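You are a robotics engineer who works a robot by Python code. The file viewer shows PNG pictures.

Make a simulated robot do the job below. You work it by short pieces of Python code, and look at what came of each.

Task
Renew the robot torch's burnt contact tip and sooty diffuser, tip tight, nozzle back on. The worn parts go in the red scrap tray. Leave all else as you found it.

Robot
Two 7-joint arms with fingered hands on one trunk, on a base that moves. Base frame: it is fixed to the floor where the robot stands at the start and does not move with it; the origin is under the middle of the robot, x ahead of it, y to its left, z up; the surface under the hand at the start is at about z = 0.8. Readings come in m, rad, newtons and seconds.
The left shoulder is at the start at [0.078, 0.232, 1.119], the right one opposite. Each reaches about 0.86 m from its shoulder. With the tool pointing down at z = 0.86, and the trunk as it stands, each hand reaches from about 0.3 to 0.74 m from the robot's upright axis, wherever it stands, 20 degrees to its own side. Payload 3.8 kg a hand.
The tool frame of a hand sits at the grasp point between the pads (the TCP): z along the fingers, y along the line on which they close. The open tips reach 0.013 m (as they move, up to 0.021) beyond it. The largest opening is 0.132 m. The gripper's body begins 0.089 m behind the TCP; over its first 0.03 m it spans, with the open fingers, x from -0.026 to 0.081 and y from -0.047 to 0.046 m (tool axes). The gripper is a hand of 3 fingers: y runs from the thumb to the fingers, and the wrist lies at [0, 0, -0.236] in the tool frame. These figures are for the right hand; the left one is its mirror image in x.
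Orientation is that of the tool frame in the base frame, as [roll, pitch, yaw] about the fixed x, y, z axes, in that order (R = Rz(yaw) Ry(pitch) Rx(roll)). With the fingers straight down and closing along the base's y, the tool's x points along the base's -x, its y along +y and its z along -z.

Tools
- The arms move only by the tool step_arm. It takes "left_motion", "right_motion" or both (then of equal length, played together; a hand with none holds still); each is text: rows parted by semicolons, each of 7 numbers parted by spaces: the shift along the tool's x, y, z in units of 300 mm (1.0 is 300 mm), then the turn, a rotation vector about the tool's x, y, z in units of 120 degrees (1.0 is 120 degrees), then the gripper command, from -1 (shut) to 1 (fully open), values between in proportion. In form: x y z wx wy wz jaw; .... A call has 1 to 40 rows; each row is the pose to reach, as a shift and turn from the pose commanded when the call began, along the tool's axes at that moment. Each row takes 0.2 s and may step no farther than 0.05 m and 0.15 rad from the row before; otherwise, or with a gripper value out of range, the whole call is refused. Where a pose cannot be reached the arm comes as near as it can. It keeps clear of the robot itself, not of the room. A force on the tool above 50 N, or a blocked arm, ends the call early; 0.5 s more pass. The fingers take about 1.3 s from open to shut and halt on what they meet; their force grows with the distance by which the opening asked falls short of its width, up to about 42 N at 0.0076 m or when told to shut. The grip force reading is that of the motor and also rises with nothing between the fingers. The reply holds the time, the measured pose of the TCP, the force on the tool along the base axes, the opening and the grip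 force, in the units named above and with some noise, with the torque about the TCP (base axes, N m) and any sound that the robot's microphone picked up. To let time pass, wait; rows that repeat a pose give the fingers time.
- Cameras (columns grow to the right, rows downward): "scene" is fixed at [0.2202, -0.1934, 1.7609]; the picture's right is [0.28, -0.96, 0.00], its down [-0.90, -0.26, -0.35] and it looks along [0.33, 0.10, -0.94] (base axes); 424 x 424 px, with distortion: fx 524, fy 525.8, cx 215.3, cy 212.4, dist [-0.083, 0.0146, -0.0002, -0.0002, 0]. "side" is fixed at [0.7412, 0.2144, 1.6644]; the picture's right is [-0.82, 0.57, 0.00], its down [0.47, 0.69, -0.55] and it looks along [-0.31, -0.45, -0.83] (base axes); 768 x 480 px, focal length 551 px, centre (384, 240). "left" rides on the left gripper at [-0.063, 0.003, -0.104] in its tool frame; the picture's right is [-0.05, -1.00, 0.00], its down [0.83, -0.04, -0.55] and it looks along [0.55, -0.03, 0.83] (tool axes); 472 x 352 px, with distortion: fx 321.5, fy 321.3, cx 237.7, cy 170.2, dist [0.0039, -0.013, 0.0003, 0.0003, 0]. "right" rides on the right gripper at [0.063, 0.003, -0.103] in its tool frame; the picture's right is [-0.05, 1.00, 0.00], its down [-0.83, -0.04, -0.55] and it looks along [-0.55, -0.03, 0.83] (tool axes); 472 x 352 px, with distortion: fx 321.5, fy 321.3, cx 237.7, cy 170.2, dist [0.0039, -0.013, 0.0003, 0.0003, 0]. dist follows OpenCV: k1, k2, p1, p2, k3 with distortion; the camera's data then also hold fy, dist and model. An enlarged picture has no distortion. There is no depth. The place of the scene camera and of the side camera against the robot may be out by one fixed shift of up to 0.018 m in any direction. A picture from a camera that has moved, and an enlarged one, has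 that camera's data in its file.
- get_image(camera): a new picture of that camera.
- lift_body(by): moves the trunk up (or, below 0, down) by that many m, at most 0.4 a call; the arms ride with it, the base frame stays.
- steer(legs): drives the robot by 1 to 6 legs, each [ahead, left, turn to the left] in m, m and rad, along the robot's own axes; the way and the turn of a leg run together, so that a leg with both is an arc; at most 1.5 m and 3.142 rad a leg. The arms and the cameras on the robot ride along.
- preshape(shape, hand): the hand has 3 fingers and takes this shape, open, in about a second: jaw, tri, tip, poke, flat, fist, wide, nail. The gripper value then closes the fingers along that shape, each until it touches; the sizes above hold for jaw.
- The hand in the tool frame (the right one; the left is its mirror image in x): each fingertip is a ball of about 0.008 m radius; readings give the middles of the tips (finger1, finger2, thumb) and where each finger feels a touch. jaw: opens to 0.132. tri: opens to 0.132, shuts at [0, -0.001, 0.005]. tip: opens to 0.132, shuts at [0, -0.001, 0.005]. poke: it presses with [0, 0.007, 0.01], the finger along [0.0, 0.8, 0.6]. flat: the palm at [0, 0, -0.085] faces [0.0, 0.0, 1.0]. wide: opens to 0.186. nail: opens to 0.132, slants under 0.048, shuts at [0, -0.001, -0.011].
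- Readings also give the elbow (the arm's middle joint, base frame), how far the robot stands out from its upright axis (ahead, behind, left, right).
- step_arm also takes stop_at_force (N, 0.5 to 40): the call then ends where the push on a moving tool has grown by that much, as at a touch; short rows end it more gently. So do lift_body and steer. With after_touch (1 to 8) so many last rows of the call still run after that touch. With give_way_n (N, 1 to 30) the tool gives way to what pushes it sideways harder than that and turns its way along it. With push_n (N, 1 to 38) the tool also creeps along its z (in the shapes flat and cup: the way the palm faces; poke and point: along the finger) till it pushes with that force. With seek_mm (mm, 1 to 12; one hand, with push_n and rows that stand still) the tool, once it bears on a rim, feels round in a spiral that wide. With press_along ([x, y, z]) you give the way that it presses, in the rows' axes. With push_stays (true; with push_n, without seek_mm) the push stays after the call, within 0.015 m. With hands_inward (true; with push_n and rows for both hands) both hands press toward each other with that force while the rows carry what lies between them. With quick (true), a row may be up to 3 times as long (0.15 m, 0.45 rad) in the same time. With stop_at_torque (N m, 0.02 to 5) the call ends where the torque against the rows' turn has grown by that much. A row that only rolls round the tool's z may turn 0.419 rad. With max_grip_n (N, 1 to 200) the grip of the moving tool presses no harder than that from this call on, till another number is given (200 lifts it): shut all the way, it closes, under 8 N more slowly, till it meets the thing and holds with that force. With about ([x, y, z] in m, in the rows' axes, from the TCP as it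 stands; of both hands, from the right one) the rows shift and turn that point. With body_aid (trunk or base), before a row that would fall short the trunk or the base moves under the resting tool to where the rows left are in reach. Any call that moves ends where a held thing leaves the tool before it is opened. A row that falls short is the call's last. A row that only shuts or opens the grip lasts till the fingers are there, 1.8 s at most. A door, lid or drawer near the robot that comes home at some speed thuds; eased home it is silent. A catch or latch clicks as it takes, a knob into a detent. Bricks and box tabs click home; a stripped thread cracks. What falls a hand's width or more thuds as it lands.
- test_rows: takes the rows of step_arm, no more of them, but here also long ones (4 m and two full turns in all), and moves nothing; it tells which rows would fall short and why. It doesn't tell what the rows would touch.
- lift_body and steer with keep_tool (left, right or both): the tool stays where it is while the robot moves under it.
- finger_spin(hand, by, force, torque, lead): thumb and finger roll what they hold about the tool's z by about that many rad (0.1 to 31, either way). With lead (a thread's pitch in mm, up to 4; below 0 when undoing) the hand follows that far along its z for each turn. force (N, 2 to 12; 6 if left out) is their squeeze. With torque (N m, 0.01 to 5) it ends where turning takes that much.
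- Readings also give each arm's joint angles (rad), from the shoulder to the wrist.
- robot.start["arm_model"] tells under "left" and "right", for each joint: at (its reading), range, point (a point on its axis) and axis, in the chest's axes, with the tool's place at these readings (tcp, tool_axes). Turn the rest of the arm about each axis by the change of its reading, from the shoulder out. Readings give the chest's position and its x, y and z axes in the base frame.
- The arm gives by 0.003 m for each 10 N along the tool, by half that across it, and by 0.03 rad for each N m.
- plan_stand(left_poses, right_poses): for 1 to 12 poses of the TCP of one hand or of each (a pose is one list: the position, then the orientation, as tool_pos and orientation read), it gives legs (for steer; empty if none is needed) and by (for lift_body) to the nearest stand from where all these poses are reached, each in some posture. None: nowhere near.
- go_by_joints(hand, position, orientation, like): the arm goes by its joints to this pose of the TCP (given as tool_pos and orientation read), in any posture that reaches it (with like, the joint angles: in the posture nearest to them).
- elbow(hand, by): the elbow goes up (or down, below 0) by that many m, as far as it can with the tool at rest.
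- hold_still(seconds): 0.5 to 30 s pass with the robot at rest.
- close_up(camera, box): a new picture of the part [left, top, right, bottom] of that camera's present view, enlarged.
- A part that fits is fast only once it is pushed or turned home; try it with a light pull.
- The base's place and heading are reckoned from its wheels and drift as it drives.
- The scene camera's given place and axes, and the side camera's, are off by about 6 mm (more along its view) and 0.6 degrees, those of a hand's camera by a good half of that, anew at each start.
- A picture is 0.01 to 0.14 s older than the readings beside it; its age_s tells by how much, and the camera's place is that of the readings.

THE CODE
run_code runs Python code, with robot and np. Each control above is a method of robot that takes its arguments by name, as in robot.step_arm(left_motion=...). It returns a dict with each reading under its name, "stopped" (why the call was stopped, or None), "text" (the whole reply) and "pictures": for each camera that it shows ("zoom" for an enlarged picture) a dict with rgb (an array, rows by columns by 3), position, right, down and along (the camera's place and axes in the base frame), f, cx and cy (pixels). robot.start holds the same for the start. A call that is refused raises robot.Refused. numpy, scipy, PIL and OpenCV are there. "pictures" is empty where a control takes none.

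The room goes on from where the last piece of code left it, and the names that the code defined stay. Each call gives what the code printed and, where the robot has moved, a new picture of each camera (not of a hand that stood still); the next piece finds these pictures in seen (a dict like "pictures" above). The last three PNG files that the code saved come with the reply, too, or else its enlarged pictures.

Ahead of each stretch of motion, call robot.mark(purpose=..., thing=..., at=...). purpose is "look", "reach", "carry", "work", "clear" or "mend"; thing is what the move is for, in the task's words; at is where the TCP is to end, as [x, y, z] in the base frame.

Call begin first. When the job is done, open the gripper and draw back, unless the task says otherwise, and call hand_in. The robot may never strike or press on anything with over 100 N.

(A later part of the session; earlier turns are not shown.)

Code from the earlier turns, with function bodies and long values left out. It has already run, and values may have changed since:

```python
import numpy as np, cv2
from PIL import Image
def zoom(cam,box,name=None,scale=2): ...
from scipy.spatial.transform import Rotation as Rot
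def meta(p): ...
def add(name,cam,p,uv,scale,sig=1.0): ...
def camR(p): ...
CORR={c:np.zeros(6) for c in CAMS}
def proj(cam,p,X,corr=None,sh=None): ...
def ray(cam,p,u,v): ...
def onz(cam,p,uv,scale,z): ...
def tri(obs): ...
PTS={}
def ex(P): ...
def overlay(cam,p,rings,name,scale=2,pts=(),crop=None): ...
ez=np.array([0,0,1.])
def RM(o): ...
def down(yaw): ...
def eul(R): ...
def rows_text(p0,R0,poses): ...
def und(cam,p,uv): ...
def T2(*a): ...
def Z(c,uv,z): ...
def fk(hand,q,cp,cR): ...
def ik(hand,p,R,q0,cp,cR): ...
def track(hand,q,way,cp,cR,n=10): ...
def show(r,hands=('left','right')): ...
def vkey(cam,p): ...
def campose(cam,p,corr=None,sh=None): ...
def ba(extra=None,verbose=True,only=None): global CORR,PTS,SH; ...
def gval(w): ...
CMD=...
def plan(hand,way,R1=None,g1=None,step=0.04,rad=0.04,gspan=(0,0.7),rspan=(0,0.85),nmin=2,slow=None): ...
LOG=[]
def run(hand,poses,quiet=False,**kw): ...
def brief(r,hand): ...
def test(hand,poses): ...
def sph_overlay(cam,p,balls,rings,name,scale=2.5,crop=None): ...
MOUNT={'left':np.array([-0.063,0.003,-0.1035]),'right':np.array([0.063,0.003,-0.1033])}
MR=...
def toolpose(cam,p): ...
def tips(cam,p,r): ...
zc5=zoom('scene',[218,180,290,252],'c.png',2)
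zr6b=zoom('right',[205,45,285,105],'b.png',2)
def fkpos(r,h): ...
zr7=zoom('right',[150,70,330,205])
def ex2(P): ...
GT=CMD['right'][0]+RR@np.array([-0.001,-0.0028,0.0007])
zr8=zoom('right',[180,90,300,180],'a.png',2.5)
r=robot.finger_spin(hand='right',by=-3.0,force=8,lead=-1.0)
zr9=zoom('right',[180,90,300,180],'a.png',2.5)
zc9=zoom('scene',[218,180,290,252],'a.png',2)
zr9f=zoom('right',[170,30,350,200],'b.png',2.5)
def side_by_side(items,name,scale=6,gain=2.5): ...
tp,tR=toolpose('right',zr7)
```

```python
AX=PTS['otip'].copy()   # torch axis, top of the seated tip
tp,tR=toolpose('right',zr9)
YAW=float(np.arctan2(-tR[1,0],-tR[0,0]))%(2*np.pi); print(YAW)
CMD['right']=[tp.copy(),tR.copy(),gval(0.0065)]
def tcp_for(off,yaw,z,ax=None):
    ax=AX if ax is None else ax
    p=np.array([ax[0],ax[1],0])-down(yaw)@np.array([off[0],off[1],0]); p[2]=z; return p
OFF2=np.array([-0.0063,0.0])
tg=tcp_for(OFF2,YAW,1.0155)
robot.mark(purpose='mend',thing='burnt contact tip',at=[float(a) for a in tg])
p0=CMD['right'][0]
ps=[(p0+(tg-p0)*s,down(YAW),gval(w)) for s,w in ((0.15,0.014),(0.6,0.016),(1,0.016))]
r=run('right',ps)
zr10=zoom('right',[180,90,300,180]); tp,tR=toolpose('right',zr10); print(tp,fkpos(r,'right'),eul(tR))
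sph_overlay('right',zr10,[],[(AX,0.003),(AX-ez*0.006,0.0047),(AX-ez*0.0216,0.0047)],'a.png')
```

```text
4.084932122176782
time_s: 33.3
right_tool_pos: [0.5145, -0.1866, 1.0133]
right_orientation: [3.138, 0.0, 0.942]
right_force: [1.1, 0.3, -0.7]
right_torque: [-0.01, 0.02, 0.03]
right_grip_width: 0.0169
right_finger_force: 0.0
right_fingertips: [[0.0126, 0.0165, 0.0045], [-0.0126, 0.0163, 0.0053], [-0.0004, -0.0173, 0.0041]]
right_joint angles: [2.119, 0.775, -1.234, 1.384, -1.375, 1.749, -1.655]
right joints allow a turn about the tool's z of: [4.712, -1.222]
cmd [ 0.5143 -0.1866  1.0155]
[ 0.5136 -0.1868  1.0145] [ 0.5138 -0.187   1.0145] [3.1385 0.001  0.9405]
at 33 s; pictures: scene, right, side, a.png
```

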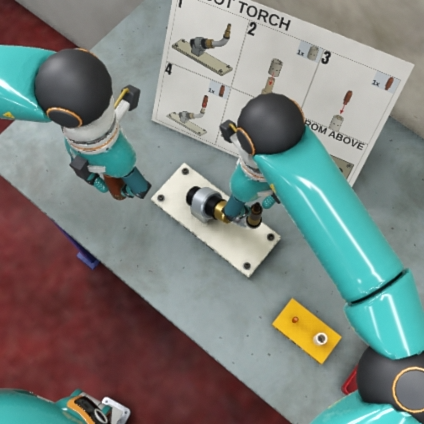

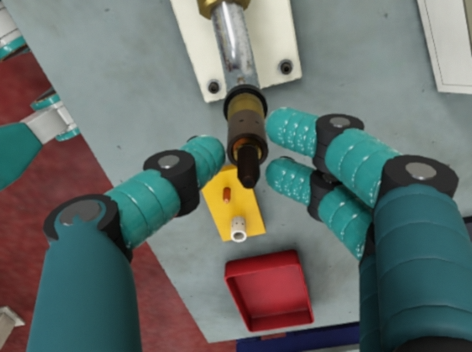

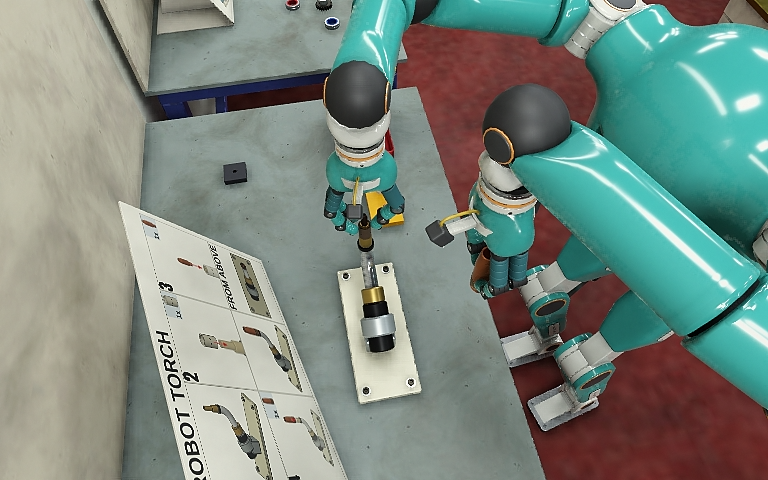

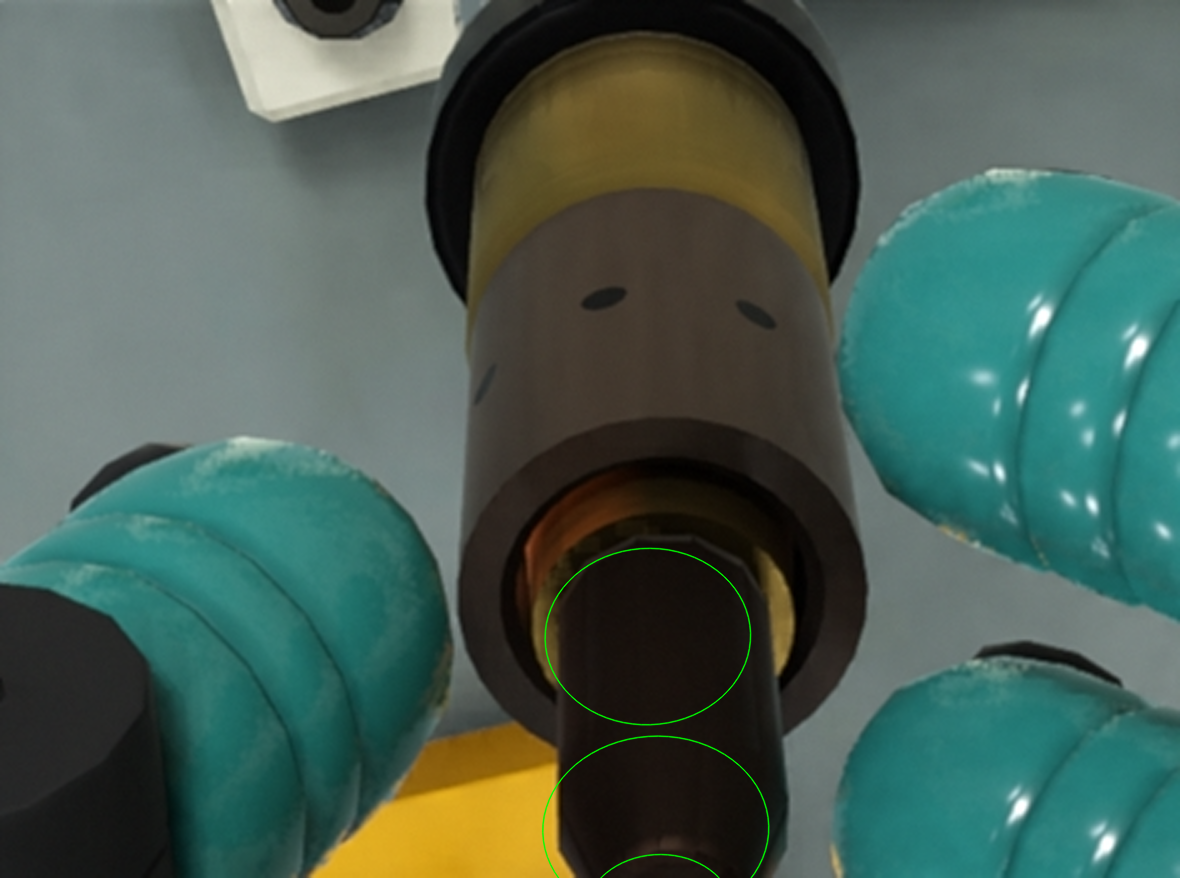

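```python
robot.mark(purpose='work',thing='burnt contact tip',at=[float(a) for a in CMD['right'][0]])
p0=CMD['right'][0]+down(YAW)@np.array([0,0.0008,0])
r=run('right',[(p0,down(YAW),gval(0.012)),(p0,down(YAW),-1)],max_grip_n=30)
zr11=zoom('right',[180,105,300,195],'a.png',2.5); tp,tR=toolpose('right',zr11); print(tp,fkpos(r,'right'),eul(tR))
```

```text
time_s: 34.8
right_tool_pos: [0.5153, -0.1855, 1.0138]
right_orientation: [3.138, 0.0, 0.944]
right_force: [-1.9, 2.1, 0.3]
right_torque: [-0.05, 0.01, -0.01]
right_grip_width: 0.0107
right_finger_force: 26.6
right_fingertips: [[0.0123, 0.0034, 0.0002], [-0.0114, 0.01, 0.0028], [-0.0006, -0.0076, 0.001]]
right_touch: [-, [-0.0079, 0.0058, 0.0024], [-0.0027, -0.0033, 0.001]]
right_joint angles: [2.119, 0.771, -1.234, 1.377, -1.375, 1.751, -1.66]
right joints allow a turn about the tool's z of: [4.712, -1.222]
cmd [ 0.5149 -0.1871  1.0155]
[ 0.5146 -0.1858  1.0147] [ 0.5151 -0.1864  1.0139] [3.1388 0.0025 0.9413]
at 35 s; pictures: scene, right, side, a.png
```

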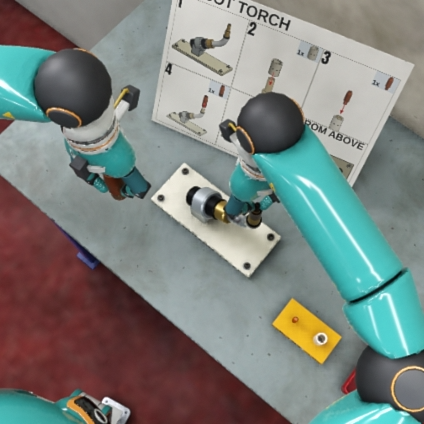

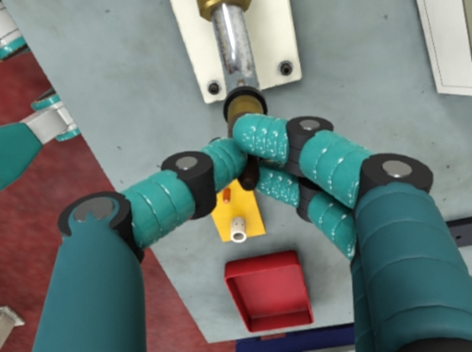

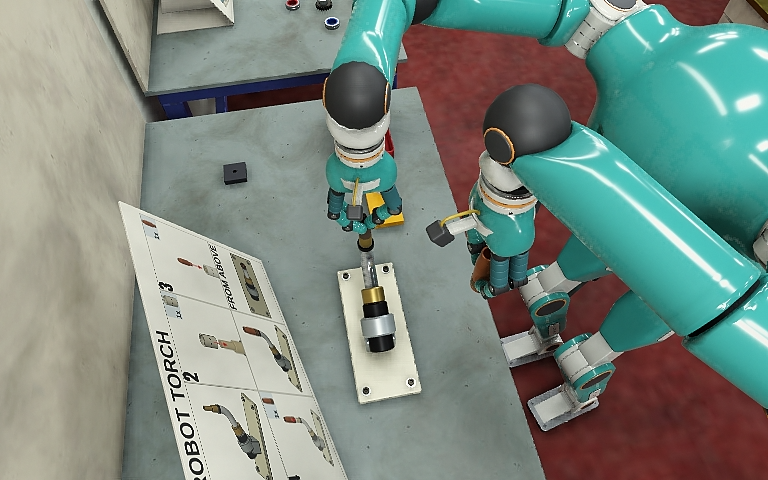

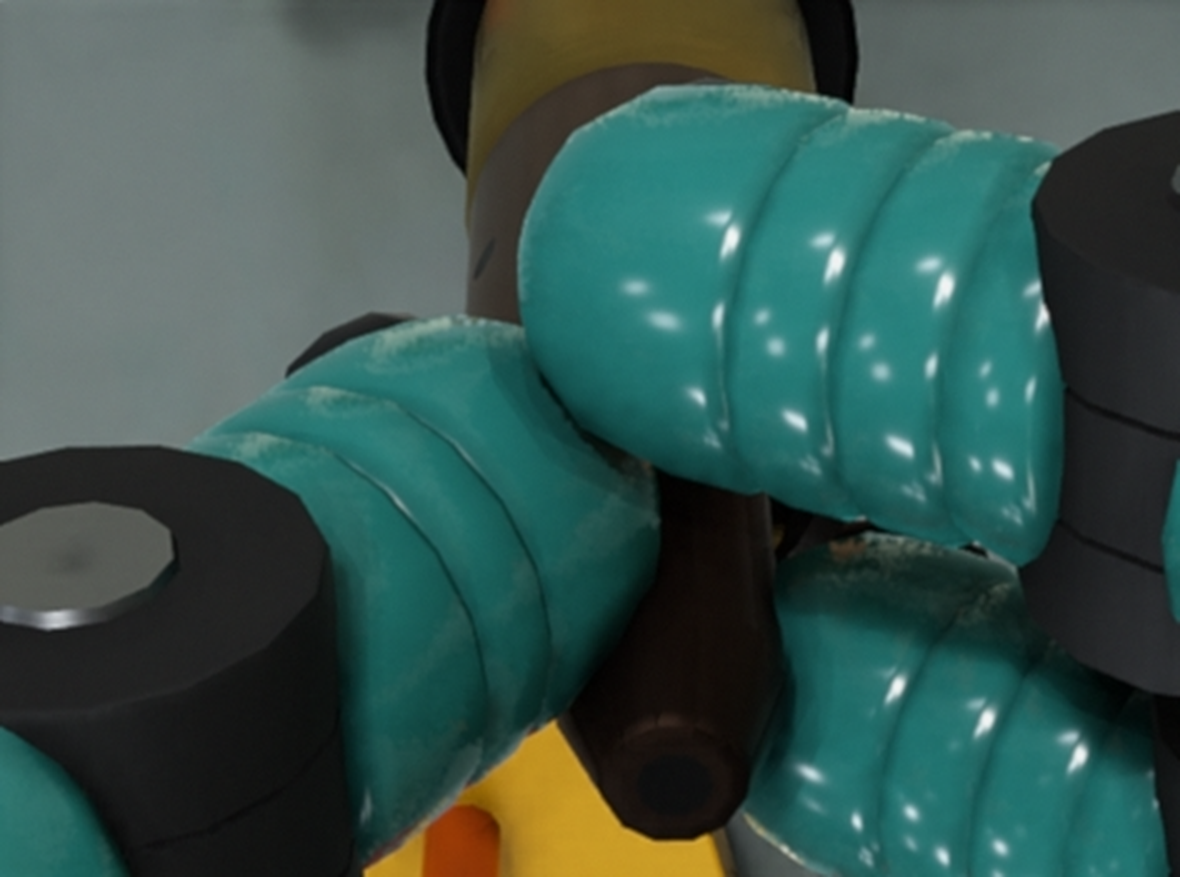

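```python
OFF=np.array([-0.0057,0.0012,0])
def turn_rows(dyaw,n,off,g,dz=0.0):
    p0,R0,_=CMD['right']; c=p0+R0@off; out=[]
    for i in range(1,n+1):
        R=Rot.from_euler('z',dyaw*i/n).as_matrix()@R0
        out.append((c-R@off+ez*dz*i/n,R,g))
    return out
tot=0
for d in (0.04,0.04,0.05,0.07,0.1):
    r=run('right',turn_rows(d,1,OFF,-1),quiet=True); tot+=d
    print(round(tot,2),r['time_s'],r['right_orientation'][2],'T',r['right_torque'],'F',r['right_force'],r['right_grip_width'],r['right_finger_force'],r['right_touch'],r.get('heard'),r['stopped'])
    if abs(r['right_torque'][2])>0.9: break
zr12=zoom('right',[180,105,300,195],'a.png',2.5)
```

```text
0.04 35.4 0.976 T [-0.03, -0.07, -0.01] F [-1.6, 3.4, -0.2] 0.0094 30.1 [None, [-0.0094, 0.0065, 0.0035], [-0.001, -0.0034, 0.0008]] None None
0.08 35.8 1.02 T [-0.03, 0.0, -0.05] F [-2.0, 2.5, 0.4] 0.0084 30.1 [None, [-0.0082, 0.0058, 0.0027], [-0.0024, -0.0037, 0.0018]] None None
0.13 36.2 1.07 T [-0.04, -0.03, -0.05] F [-2.3, 2.7, -1.0] 0.0082 30.2 [None, [-0.009, 0.0065, 0.0037], [-0.0031, -0.0029, 0.0013]] None None
0.2 36.9 1.14 T [0.0, -0.06, -0.02] F [-1.3, 3.2, 0.2] 0.0082 30.0 [None, [-0.01, 0.005, 0.0023], [-0.0019, -0.0026, 0.001]] None None
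0.3 37.4 1.236 T [-0.05, -0.04, -0.07] F [-0.2, 4.0, 0.8] 0.0079 29.9 [None, [-0.01, 0.0055, 0.0033], [-0.0018, -0.0028, 0.0013]] None None
at 37 s; pictures: scene, right, side, a.png
```

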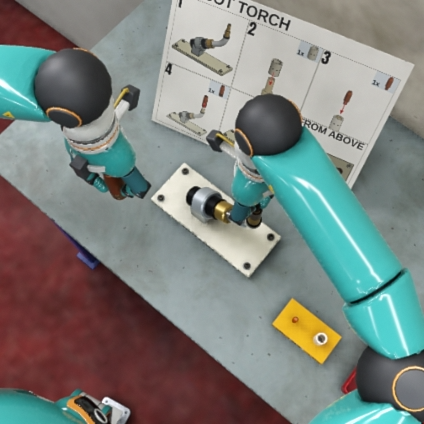

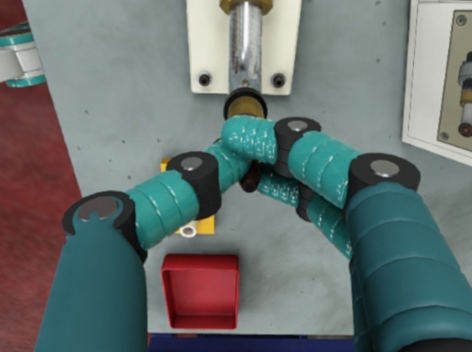

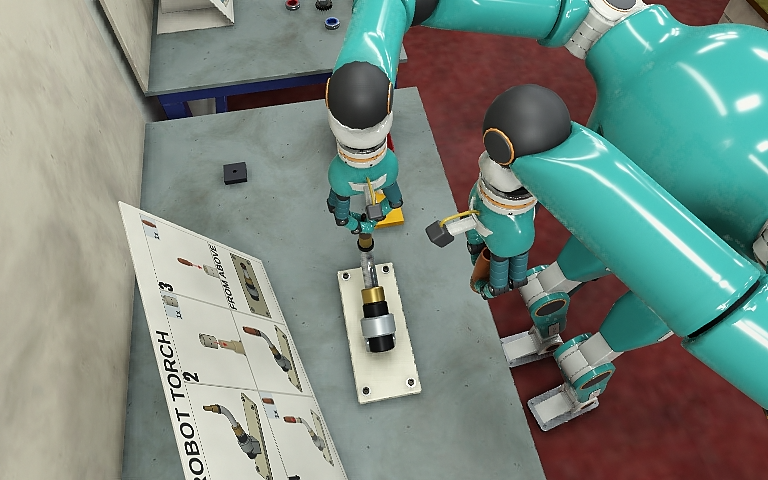

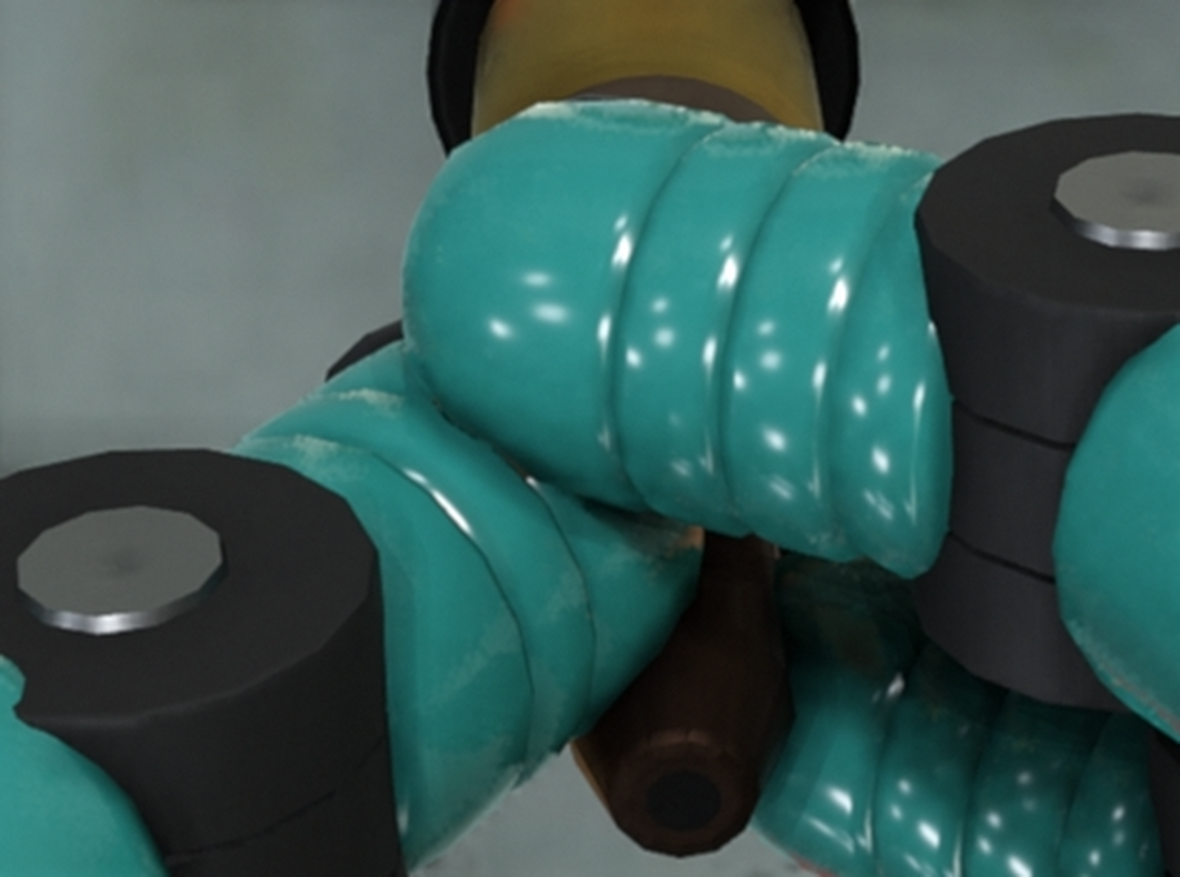

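```python
def rect(cam,p,c,half=0.0055,n=290,gain=None):
    g=np.linspace(-half,half,n); X=np.stack(np.broadcast_arrays(c[0]-g[:,None],c[1]-g[None,:],c[2]+0*g[:,None]),-1)
    uv=proj(cam,p,X).astype(np.float32); a=cv2.remap(p['rgb'],uv[...,0],uv[...,1],cv2.INTER_CUBIC).astype(float)
    if gain is None: gain=110/np.median(a[n//4:3*n//4,n//4:3*n//4].mean(-1))
    return np.clip(a*gain,0,255).astype(np.uint8)
ims=[]
for p,uv,sc in ((zr7,(605,648),2.5),(zr8,(694,757),2.5),(zr9,(860,793),2.5),(zr11,(674,781),2.5),(zr12,(683,800),2.5),(zr6b,(475,588),2)):
    c=onz('right',p,uv,sc,AX[2]); print(c); ims.append(rect('right',p,c,n=390))
Image.fromarray(np.vstack([np.hstack(ims[:3]),np.hstack(ims[3:])])).save('a.png')
zs12=zoom('side',[305,180,433,260],'b.png',1.5)
```

```text
[ 0.5107 -0.1918  1.021 ]
[ 0.5107 -0.1909  1.021 ]
[ 0.5107 -0.1917  1.021 ]
[ 0.5116 -0.1917  1.021 ]
[ 0.5114 -0.1917  1.021 ]
[ 0.5106 -0.1917  1.021 ]
at 37 s; pictures: a.png, b.png
```

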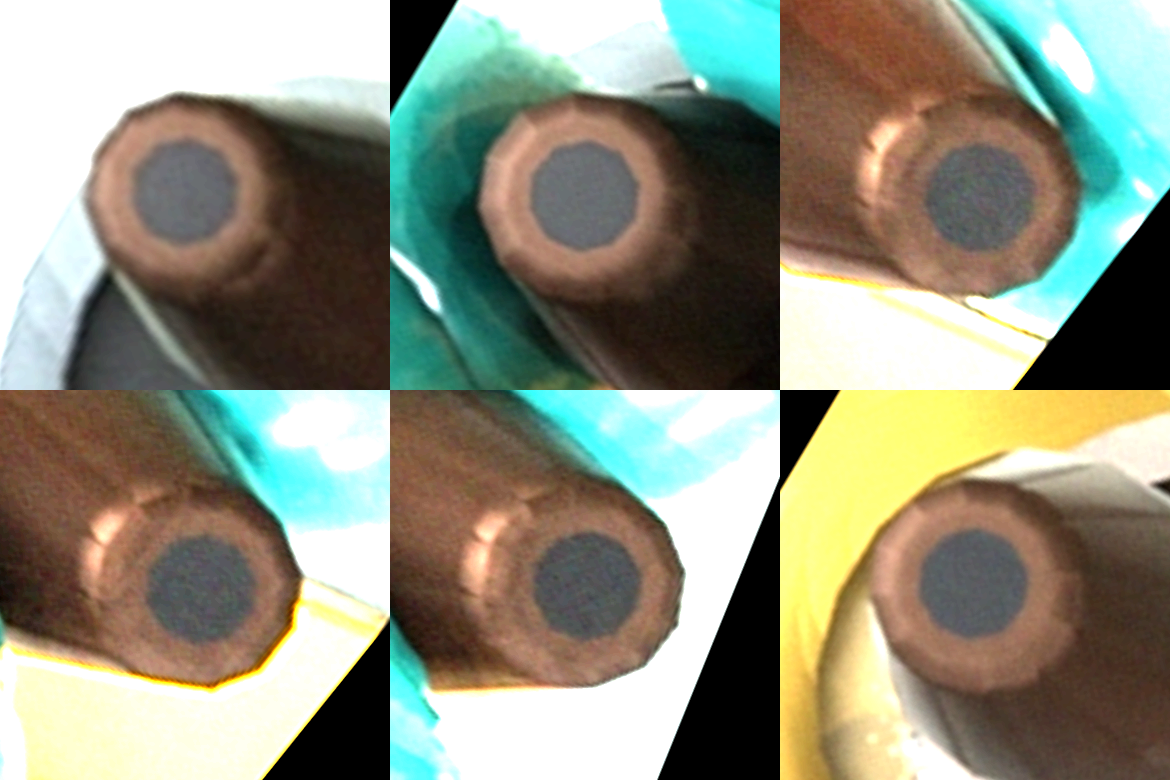

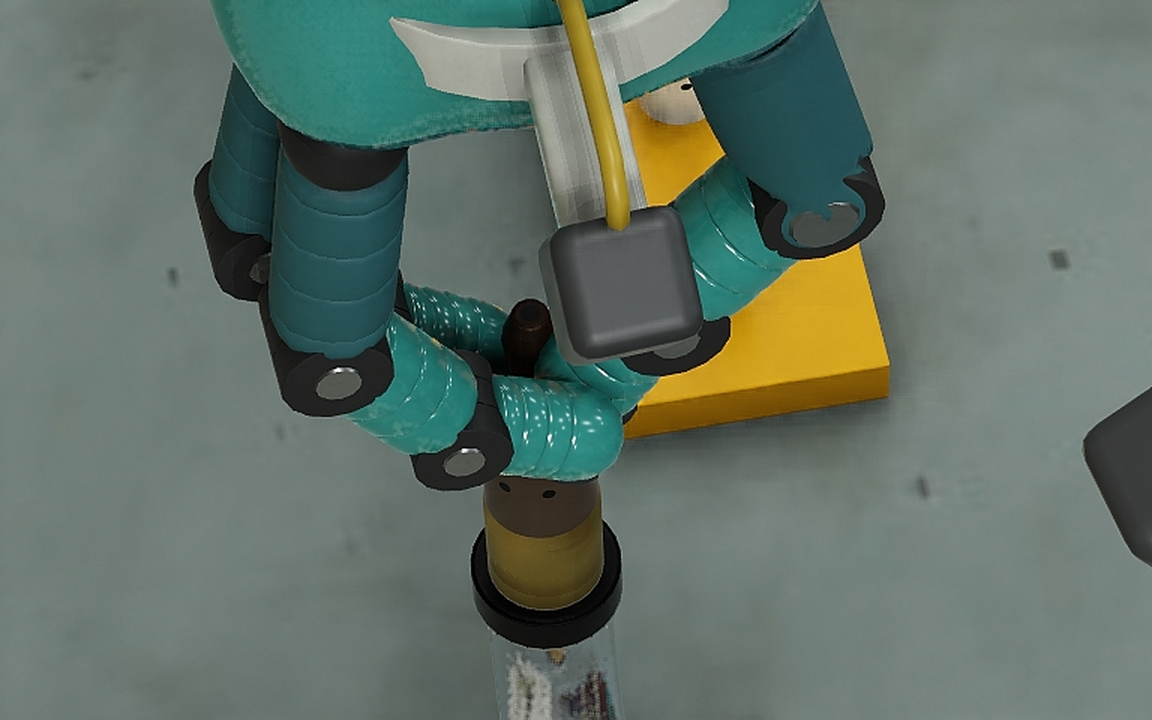

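```python
OFF=np.array([-0.0062,0.0014,0])
r=run('right',turn_rows(0.58,4,OFF,-1),stop_at_torque=0.6)
zr13=zoom('right',[180,105,300,195],'a.png',2.5)
```

```text
time_s: 38.6
right_tool_pos: [0.5091, -0.1844, 1.0141]
right_orientation: [3.136, -0.003, 1.816]
right_force: [-2.8, 3.0, 0.4]
right_torque: [-0.01, -0.04, -0.02]
right_grip_width: 0.0074
right_finger_force: 30.4
right_fingertips: [[0.0119, -0.0021, -0.0011], [-0.0114, 0.01, 0.0028], [0.0, -0.0074, 0.001]]
right_touch: [-, [-0.01, 0.005, 0.0026], [-0.0017, -0.0031, 0.0017]]
right_joint angles: [2.08, 0.777, -1.169, 1.415, -1.405, 1.778, -2.505]
right joints allow a turn about the tool's z of: [5.585, -0.349]
cmd [ 0.5097 -0.1873  1.0155]
at 39 s; pictures: scene, right, side, a.png
```

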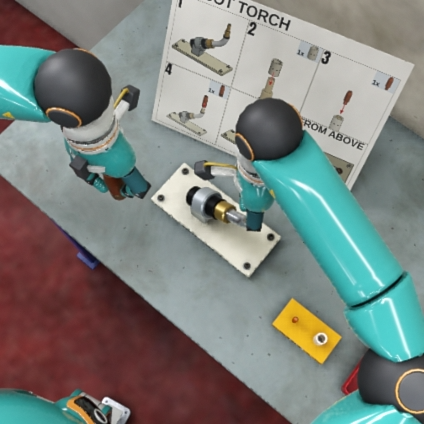

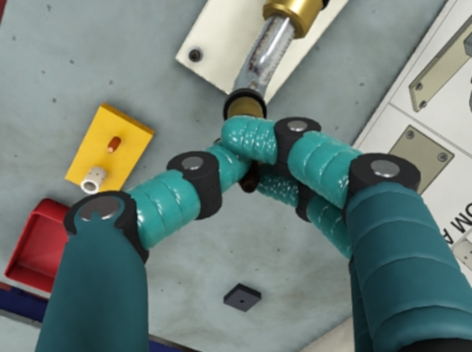

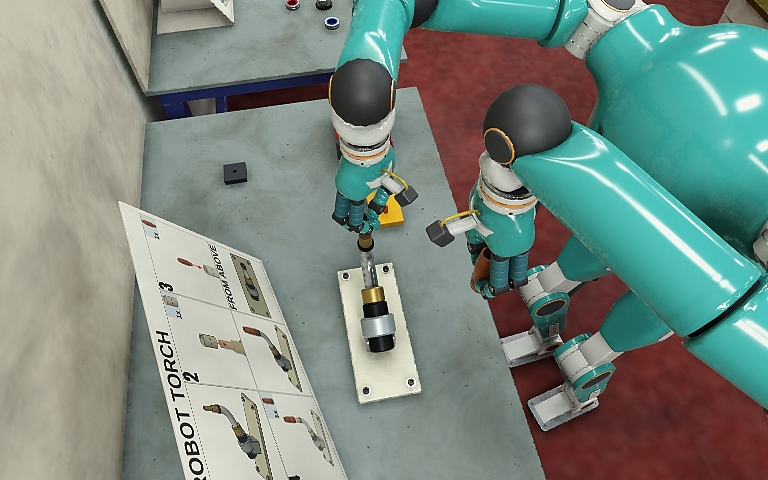

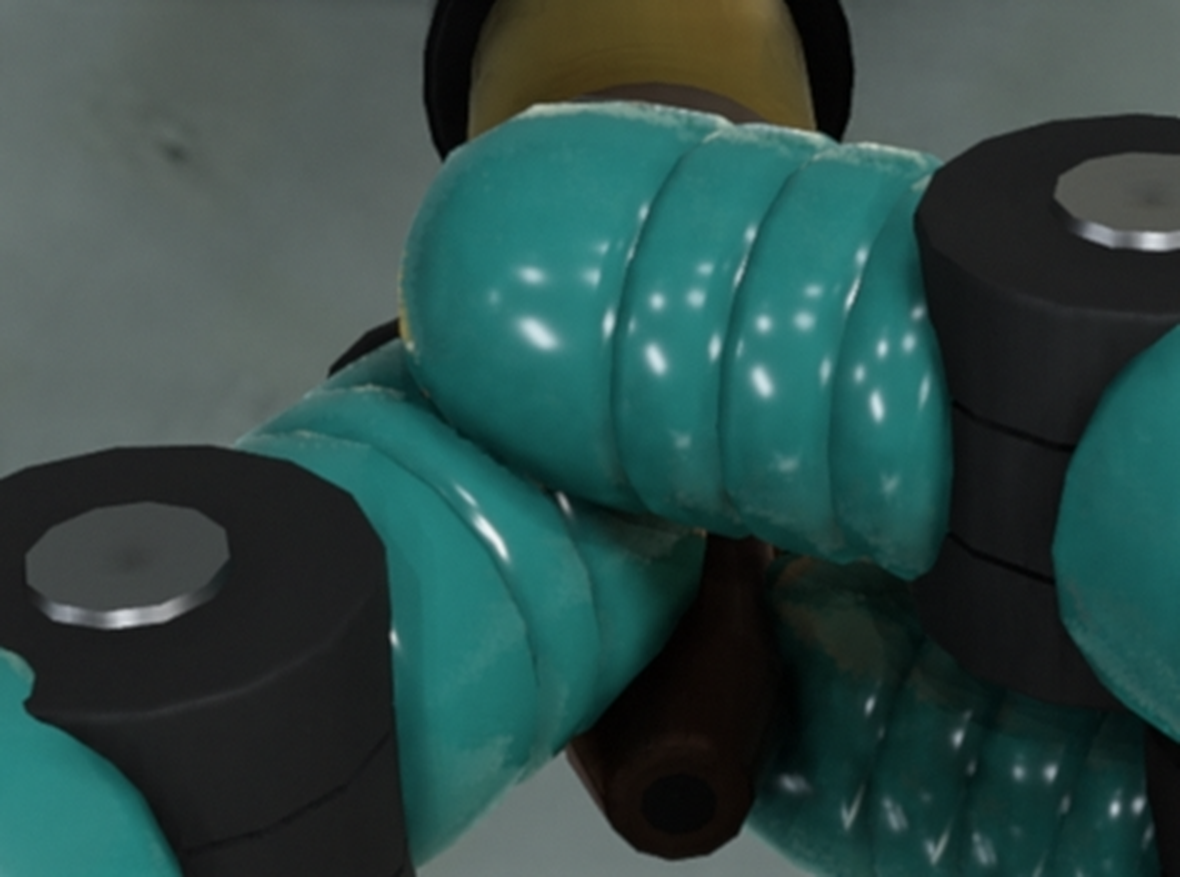

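```python
def roll(prof,off,hand='right',quiet=False,**kw):
    """prof: list of (yaw change about the up axis, rise, jaw); turns about the point off (tool axes)"""
    p0,R0,_=CMD[hand]
    txt='; '.join('0 0 %.6f 0 0 %.6f %.4f'%(-dz/0.3,-a/np.radians(120),g) for a,dz,g in prof)
    r=robot.step_arm(**{hand+'_motion':txt},about=[float(x) for x in off],**kw); LOG.append(r)
    a,dz,g=prof[-1]
    if r['stopped'] is not None:
        Rm=RM(r[hand+'_orientation']); am=Rot.from_matrix(Rm@R0.T).as_rotvec()[2]
        print('** stopped; turned (mod 2pi)',am); dz=None; a=am
    R=Rot.from_euler('z',a).as_matrix()@R0; c=p0+R0@np.asarray(off)
    p=c-R@np.asarray(off)+ez*(dz or 0)
    CMD[hand]=[p,R,g]
    if not quiet: brief(r,hand)
    return r
def ease(total,vmax=0.4):
    n=int(np.ceil(abs(total)/vmax))+1
    v=np.ones(n); v[0]=0.5; v[-1]=0.5
    return np.cumsum(v)/v.sum()*total
GO=gval(0.020)
prof=[(0,0,GO),(0,0,GO)]+[(a,0,GO) for a in ease(-5.1)]
try:
    r=roll(prof,OFF)
except robot.Refused as e: print('refused',e)
zr14=zoom('right',[180,105,300,195]); tp,tR=toolpose('right',zr14); print(tp,fkpos(r,'right'),eul(tR))
sph_overlay('right',zr14,[],[(AX,0.003),(AX-ez*0.006,0.0047),(AX-ez*0.0216,0.0047)],'a.png')
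zs14=zoom('side',[305,180,433,260],'b.png',1.5)
```

```text
refused row 4 steps farther than a row can; nothing moved
[ 0.5083 -0.1841  1.0159] [ 0.5092 -0.1854  1.0141] [ 3.134  -0.0037  1.8181]
at 39 s; pictures: scene, side, a.png, b.png
```

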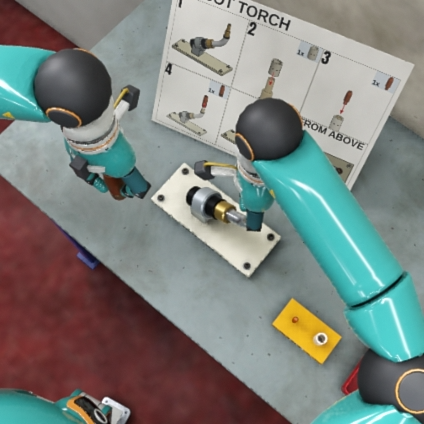

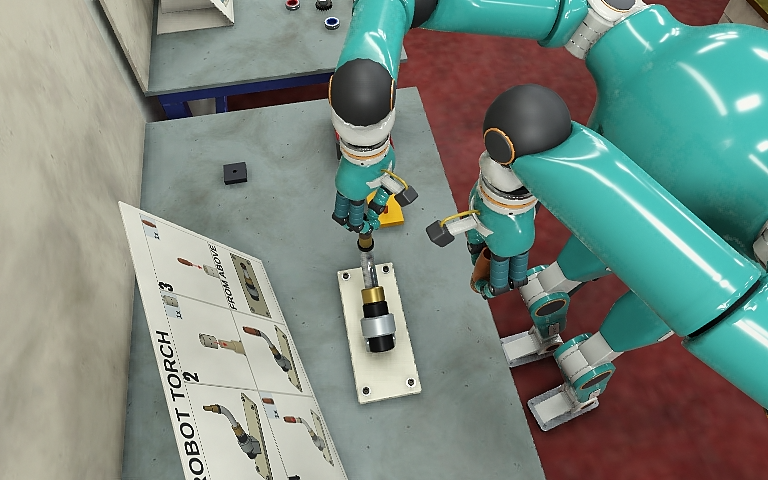

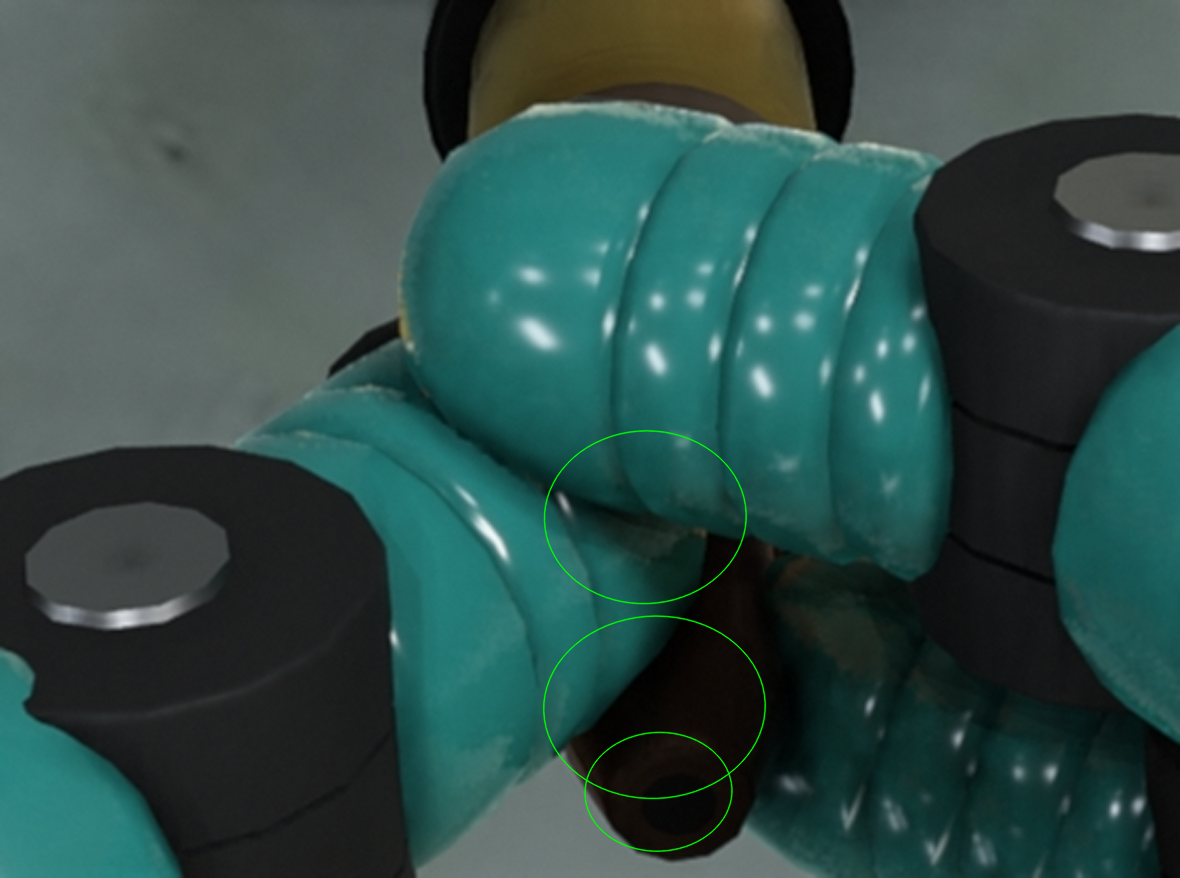

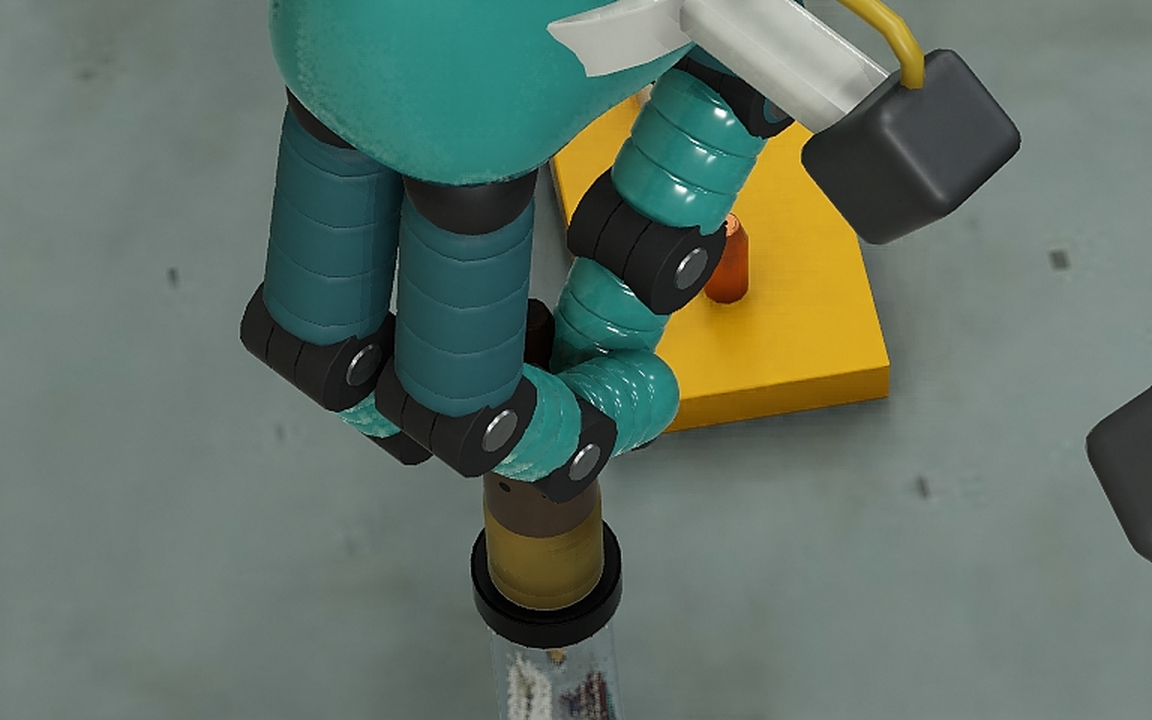

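```python
for vm in (0.31,0.25,0.2):
    prof=[(0,0,GO),(0,0,GO)]+[(a,0,GO) for a in ease(-5.1,vm)]
    try:
        r=roll(prof,OFF); VM=vm; break
    except robot.Refused as e: print('refused',vm,e)
zr14=zoom('right',[180,105,300,195]); tp,tR=toolpose('right',zr14); print(VM,tp,fkpos(r,'right'),eul(tR))
sph_overlay('right',zr14,[],[(AX,0.003),(AX-ez*0.006,0.0047),(AX-ez*0.0216,0.0047)],'a.png')
zs14=zoom('side',[305,180,433,260],'b.png',1.5)
```

```text
time_s: 44.8
right_tool_pos: [0.5069, -0.1935, 1.0146]
right_orientation: [3.139, 0.001, 3.004]
right_force: [0.5, 0.7, -0.1]
right_torque: [0.03, -0.02, 0.05]
right_grip_width: 0.019
right_finger_force: 0.0
right_fingertips: [[0.0118, 0.018, 0.0052], [-0.0122, 0.0182, 0.0048], [-0.0001, -0.0184, 0.0037]]
right_joint angles: [2.311, 0.841, -1.562, 1.429, -1.161, 1.552, 2.515]
right joints allow a turn about the tool's z of: [0.524, -5.585]
cmd [ 0.5063 -0.1935  1.0155]
0.31 [ 0.5068 -0.1924  1.0142] [ 0.5075 -0.1937  1.0135] [3.1411 0.0026 3.0038]
at 45 s; pictures: scene, right, side, a.png, b.png
```

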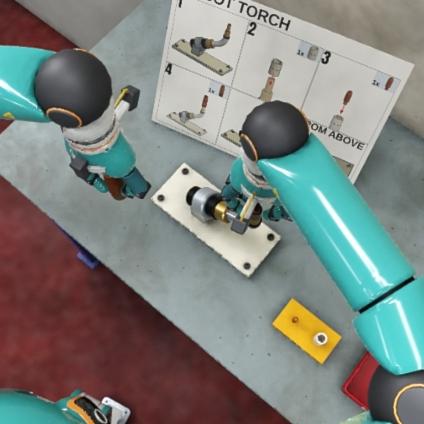

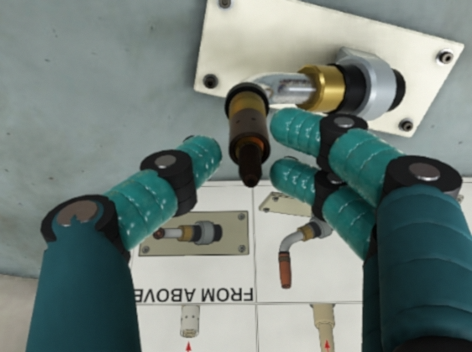

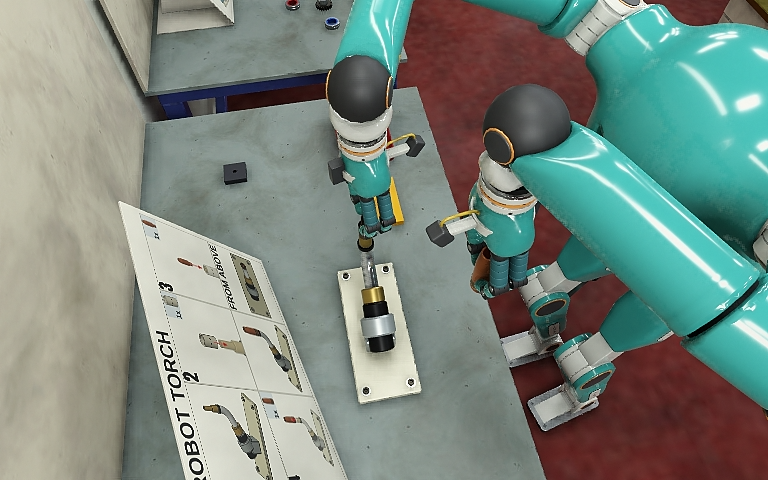

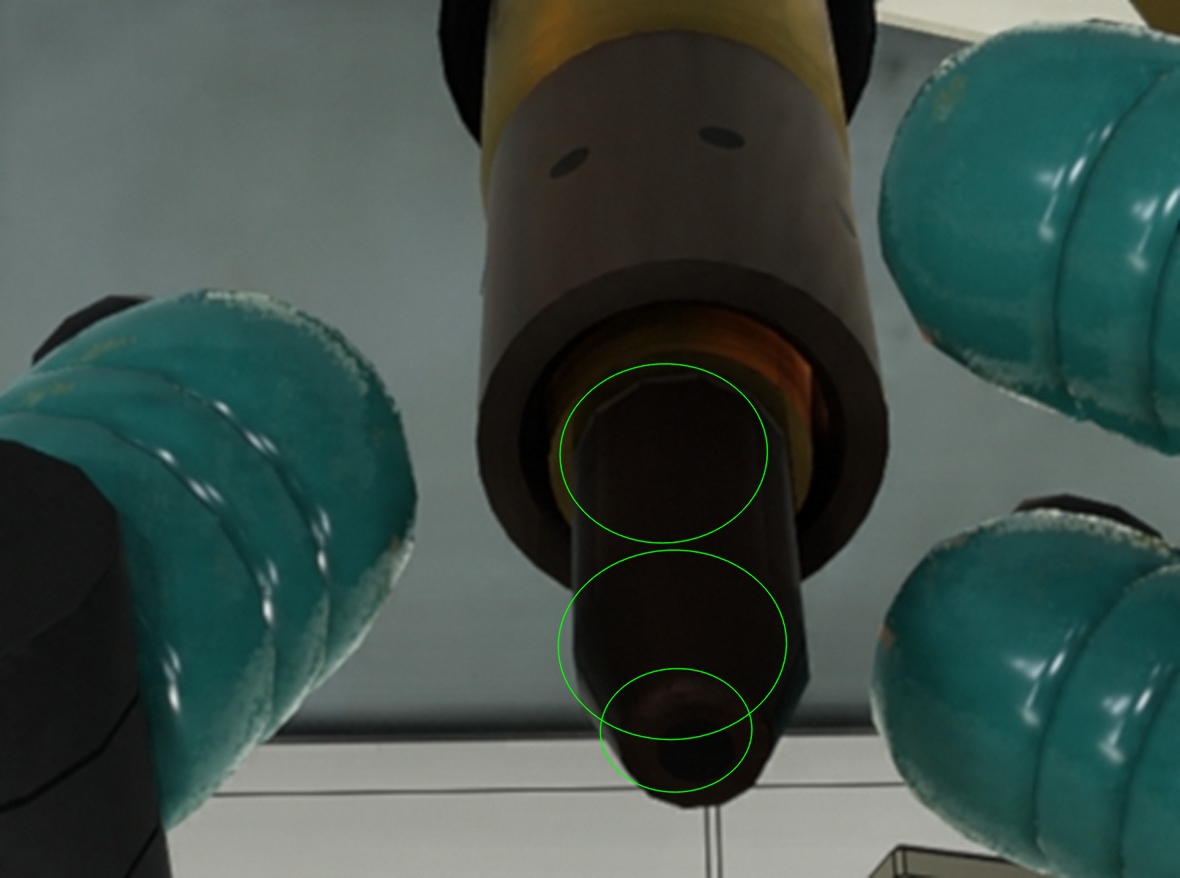

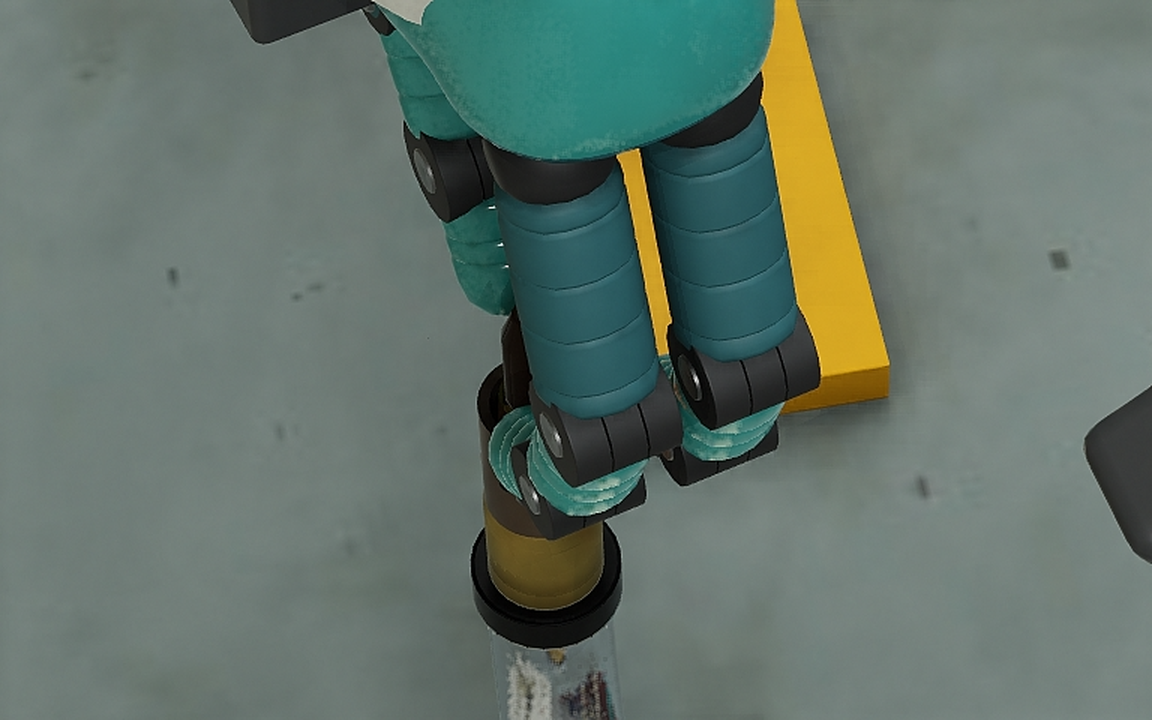

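```python
def tool_ray(cam,p,uv,scale):
    u=(uv[0]+0.5)/scale-0.5; v=(uv[1]+0.5)/scale-0.5; c=CORR[cam]
    o=MOUNT[cam]+MR[cam]@c[:3]; d=MR[cam]@Rot.from_rotvec(c[3:]).as_matrix()@np.array([(u-p['cx'])/p['f'],(v-p['cy'])/p['f'],1]); return o,d/np.linalg.norm(d)
def in_tool(cam,p,uv,scale,z):
    o,d=tool_ray(cam,p,uv,scale); return o+d*(z-o[2])/d[2]
print(in_tool('right',zr13,(679,803),2.5,-0.0066), in_tool('right',zr11,(674,781),2.5,-0.0068))
cur=in_tool('right',zr14,(697,748),2.5,-0.0069); print(cur)
OFF=np.array([-0.0060,0.0012,0])
R0=CMD['right'][1]; d=cur-OFF; d[2]=0; p0=CMD['right'][0]+R0@d
r=run('right',[(p0,R0,gval(0.014)),(p0,R0,-1)],max_grip_n=24)
r=roll([(a,0.001*a/(2*np.pi),-1) for a in ease(5.2,0.31)],OFF,stop_at_torque=0.6)
zr15=zoom('right',[180,115,300,205],'a.png',2.5); tp,tR=toolpose('right',zr15); print(tp,fkpos(r,'right'),eul(tR))
zs15=zoom('side',[305,180,433,260],'b.png',1.5)
```

```text
[-0.0075  0.0012 -0.0066] [-0.0062  0.0011 -0.0068]
[-0.0046  0.002  -0.0069]
time_s: 46.2
right_tool_pos: [0.5037, -0.192, 1.0135]
right_orientation: [3.141, 0.002, 3.007]
right_force: [-1.6, -2.3, 0.7]
right_torque: [-0.02, 0.01, -0.02]
right_grip_width: 0.0012
right_finger_force: 24.3
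right_fingertips: [[0.0125, 0.0018, 0.0022], [-0.0118, 0.0111, 0.0047], [-0.0002, -0.007, 0.0031]]
right_touch: [-, [-0.0093, 0.0053, 0.0045], [-0.0026, -0.0024, 0.0027]]
right_joint angles: [2.313, 0.845, -1.56, 1.44, -1.161, 1.55, 2.519]
right joints allow a turn about the tool's z of: [0.524, -5.585]
cmd [ 0.5049 -0.1925  1.0155]
time_s: 50.2
right_tool_pos: [0.5073, -0.1869, 1.0137]
right_orientation: [3.133, -0.002, 1.922]
right_force: [0.2, 0.3, 1.0]
right_torque: [-0.01, -0.01, 0.03]
right_grip_width: 0.0013
right_finger_force: 24.1
right_fingertips: [[0.0128, -0.0008, 0.0006], [-0.0118, 0.0111, 0.0047], [0.0, -0.0061, 0.0034]]
right_touch: [-, [-0.0086, 0.0069, 0.0042], [-0.0012, -0.0024, 0.0029]]
right_joint angles: [2.061, 0.778, -1.15, 1.428, -1.419, 1.787, -2.604]
right joints allow a turn about the tool's z of: [5.76, -0.349]
cmd [ 0.5079 -0.1869  1.0163]
[ 0.506  -0.1864  1.0146] [ 0.5066 -0.1855  1.0142] [ 3.1347 -0.0025  1.923 ]
at 50 s; pictures: scene, right, side, a.png, b.png
```

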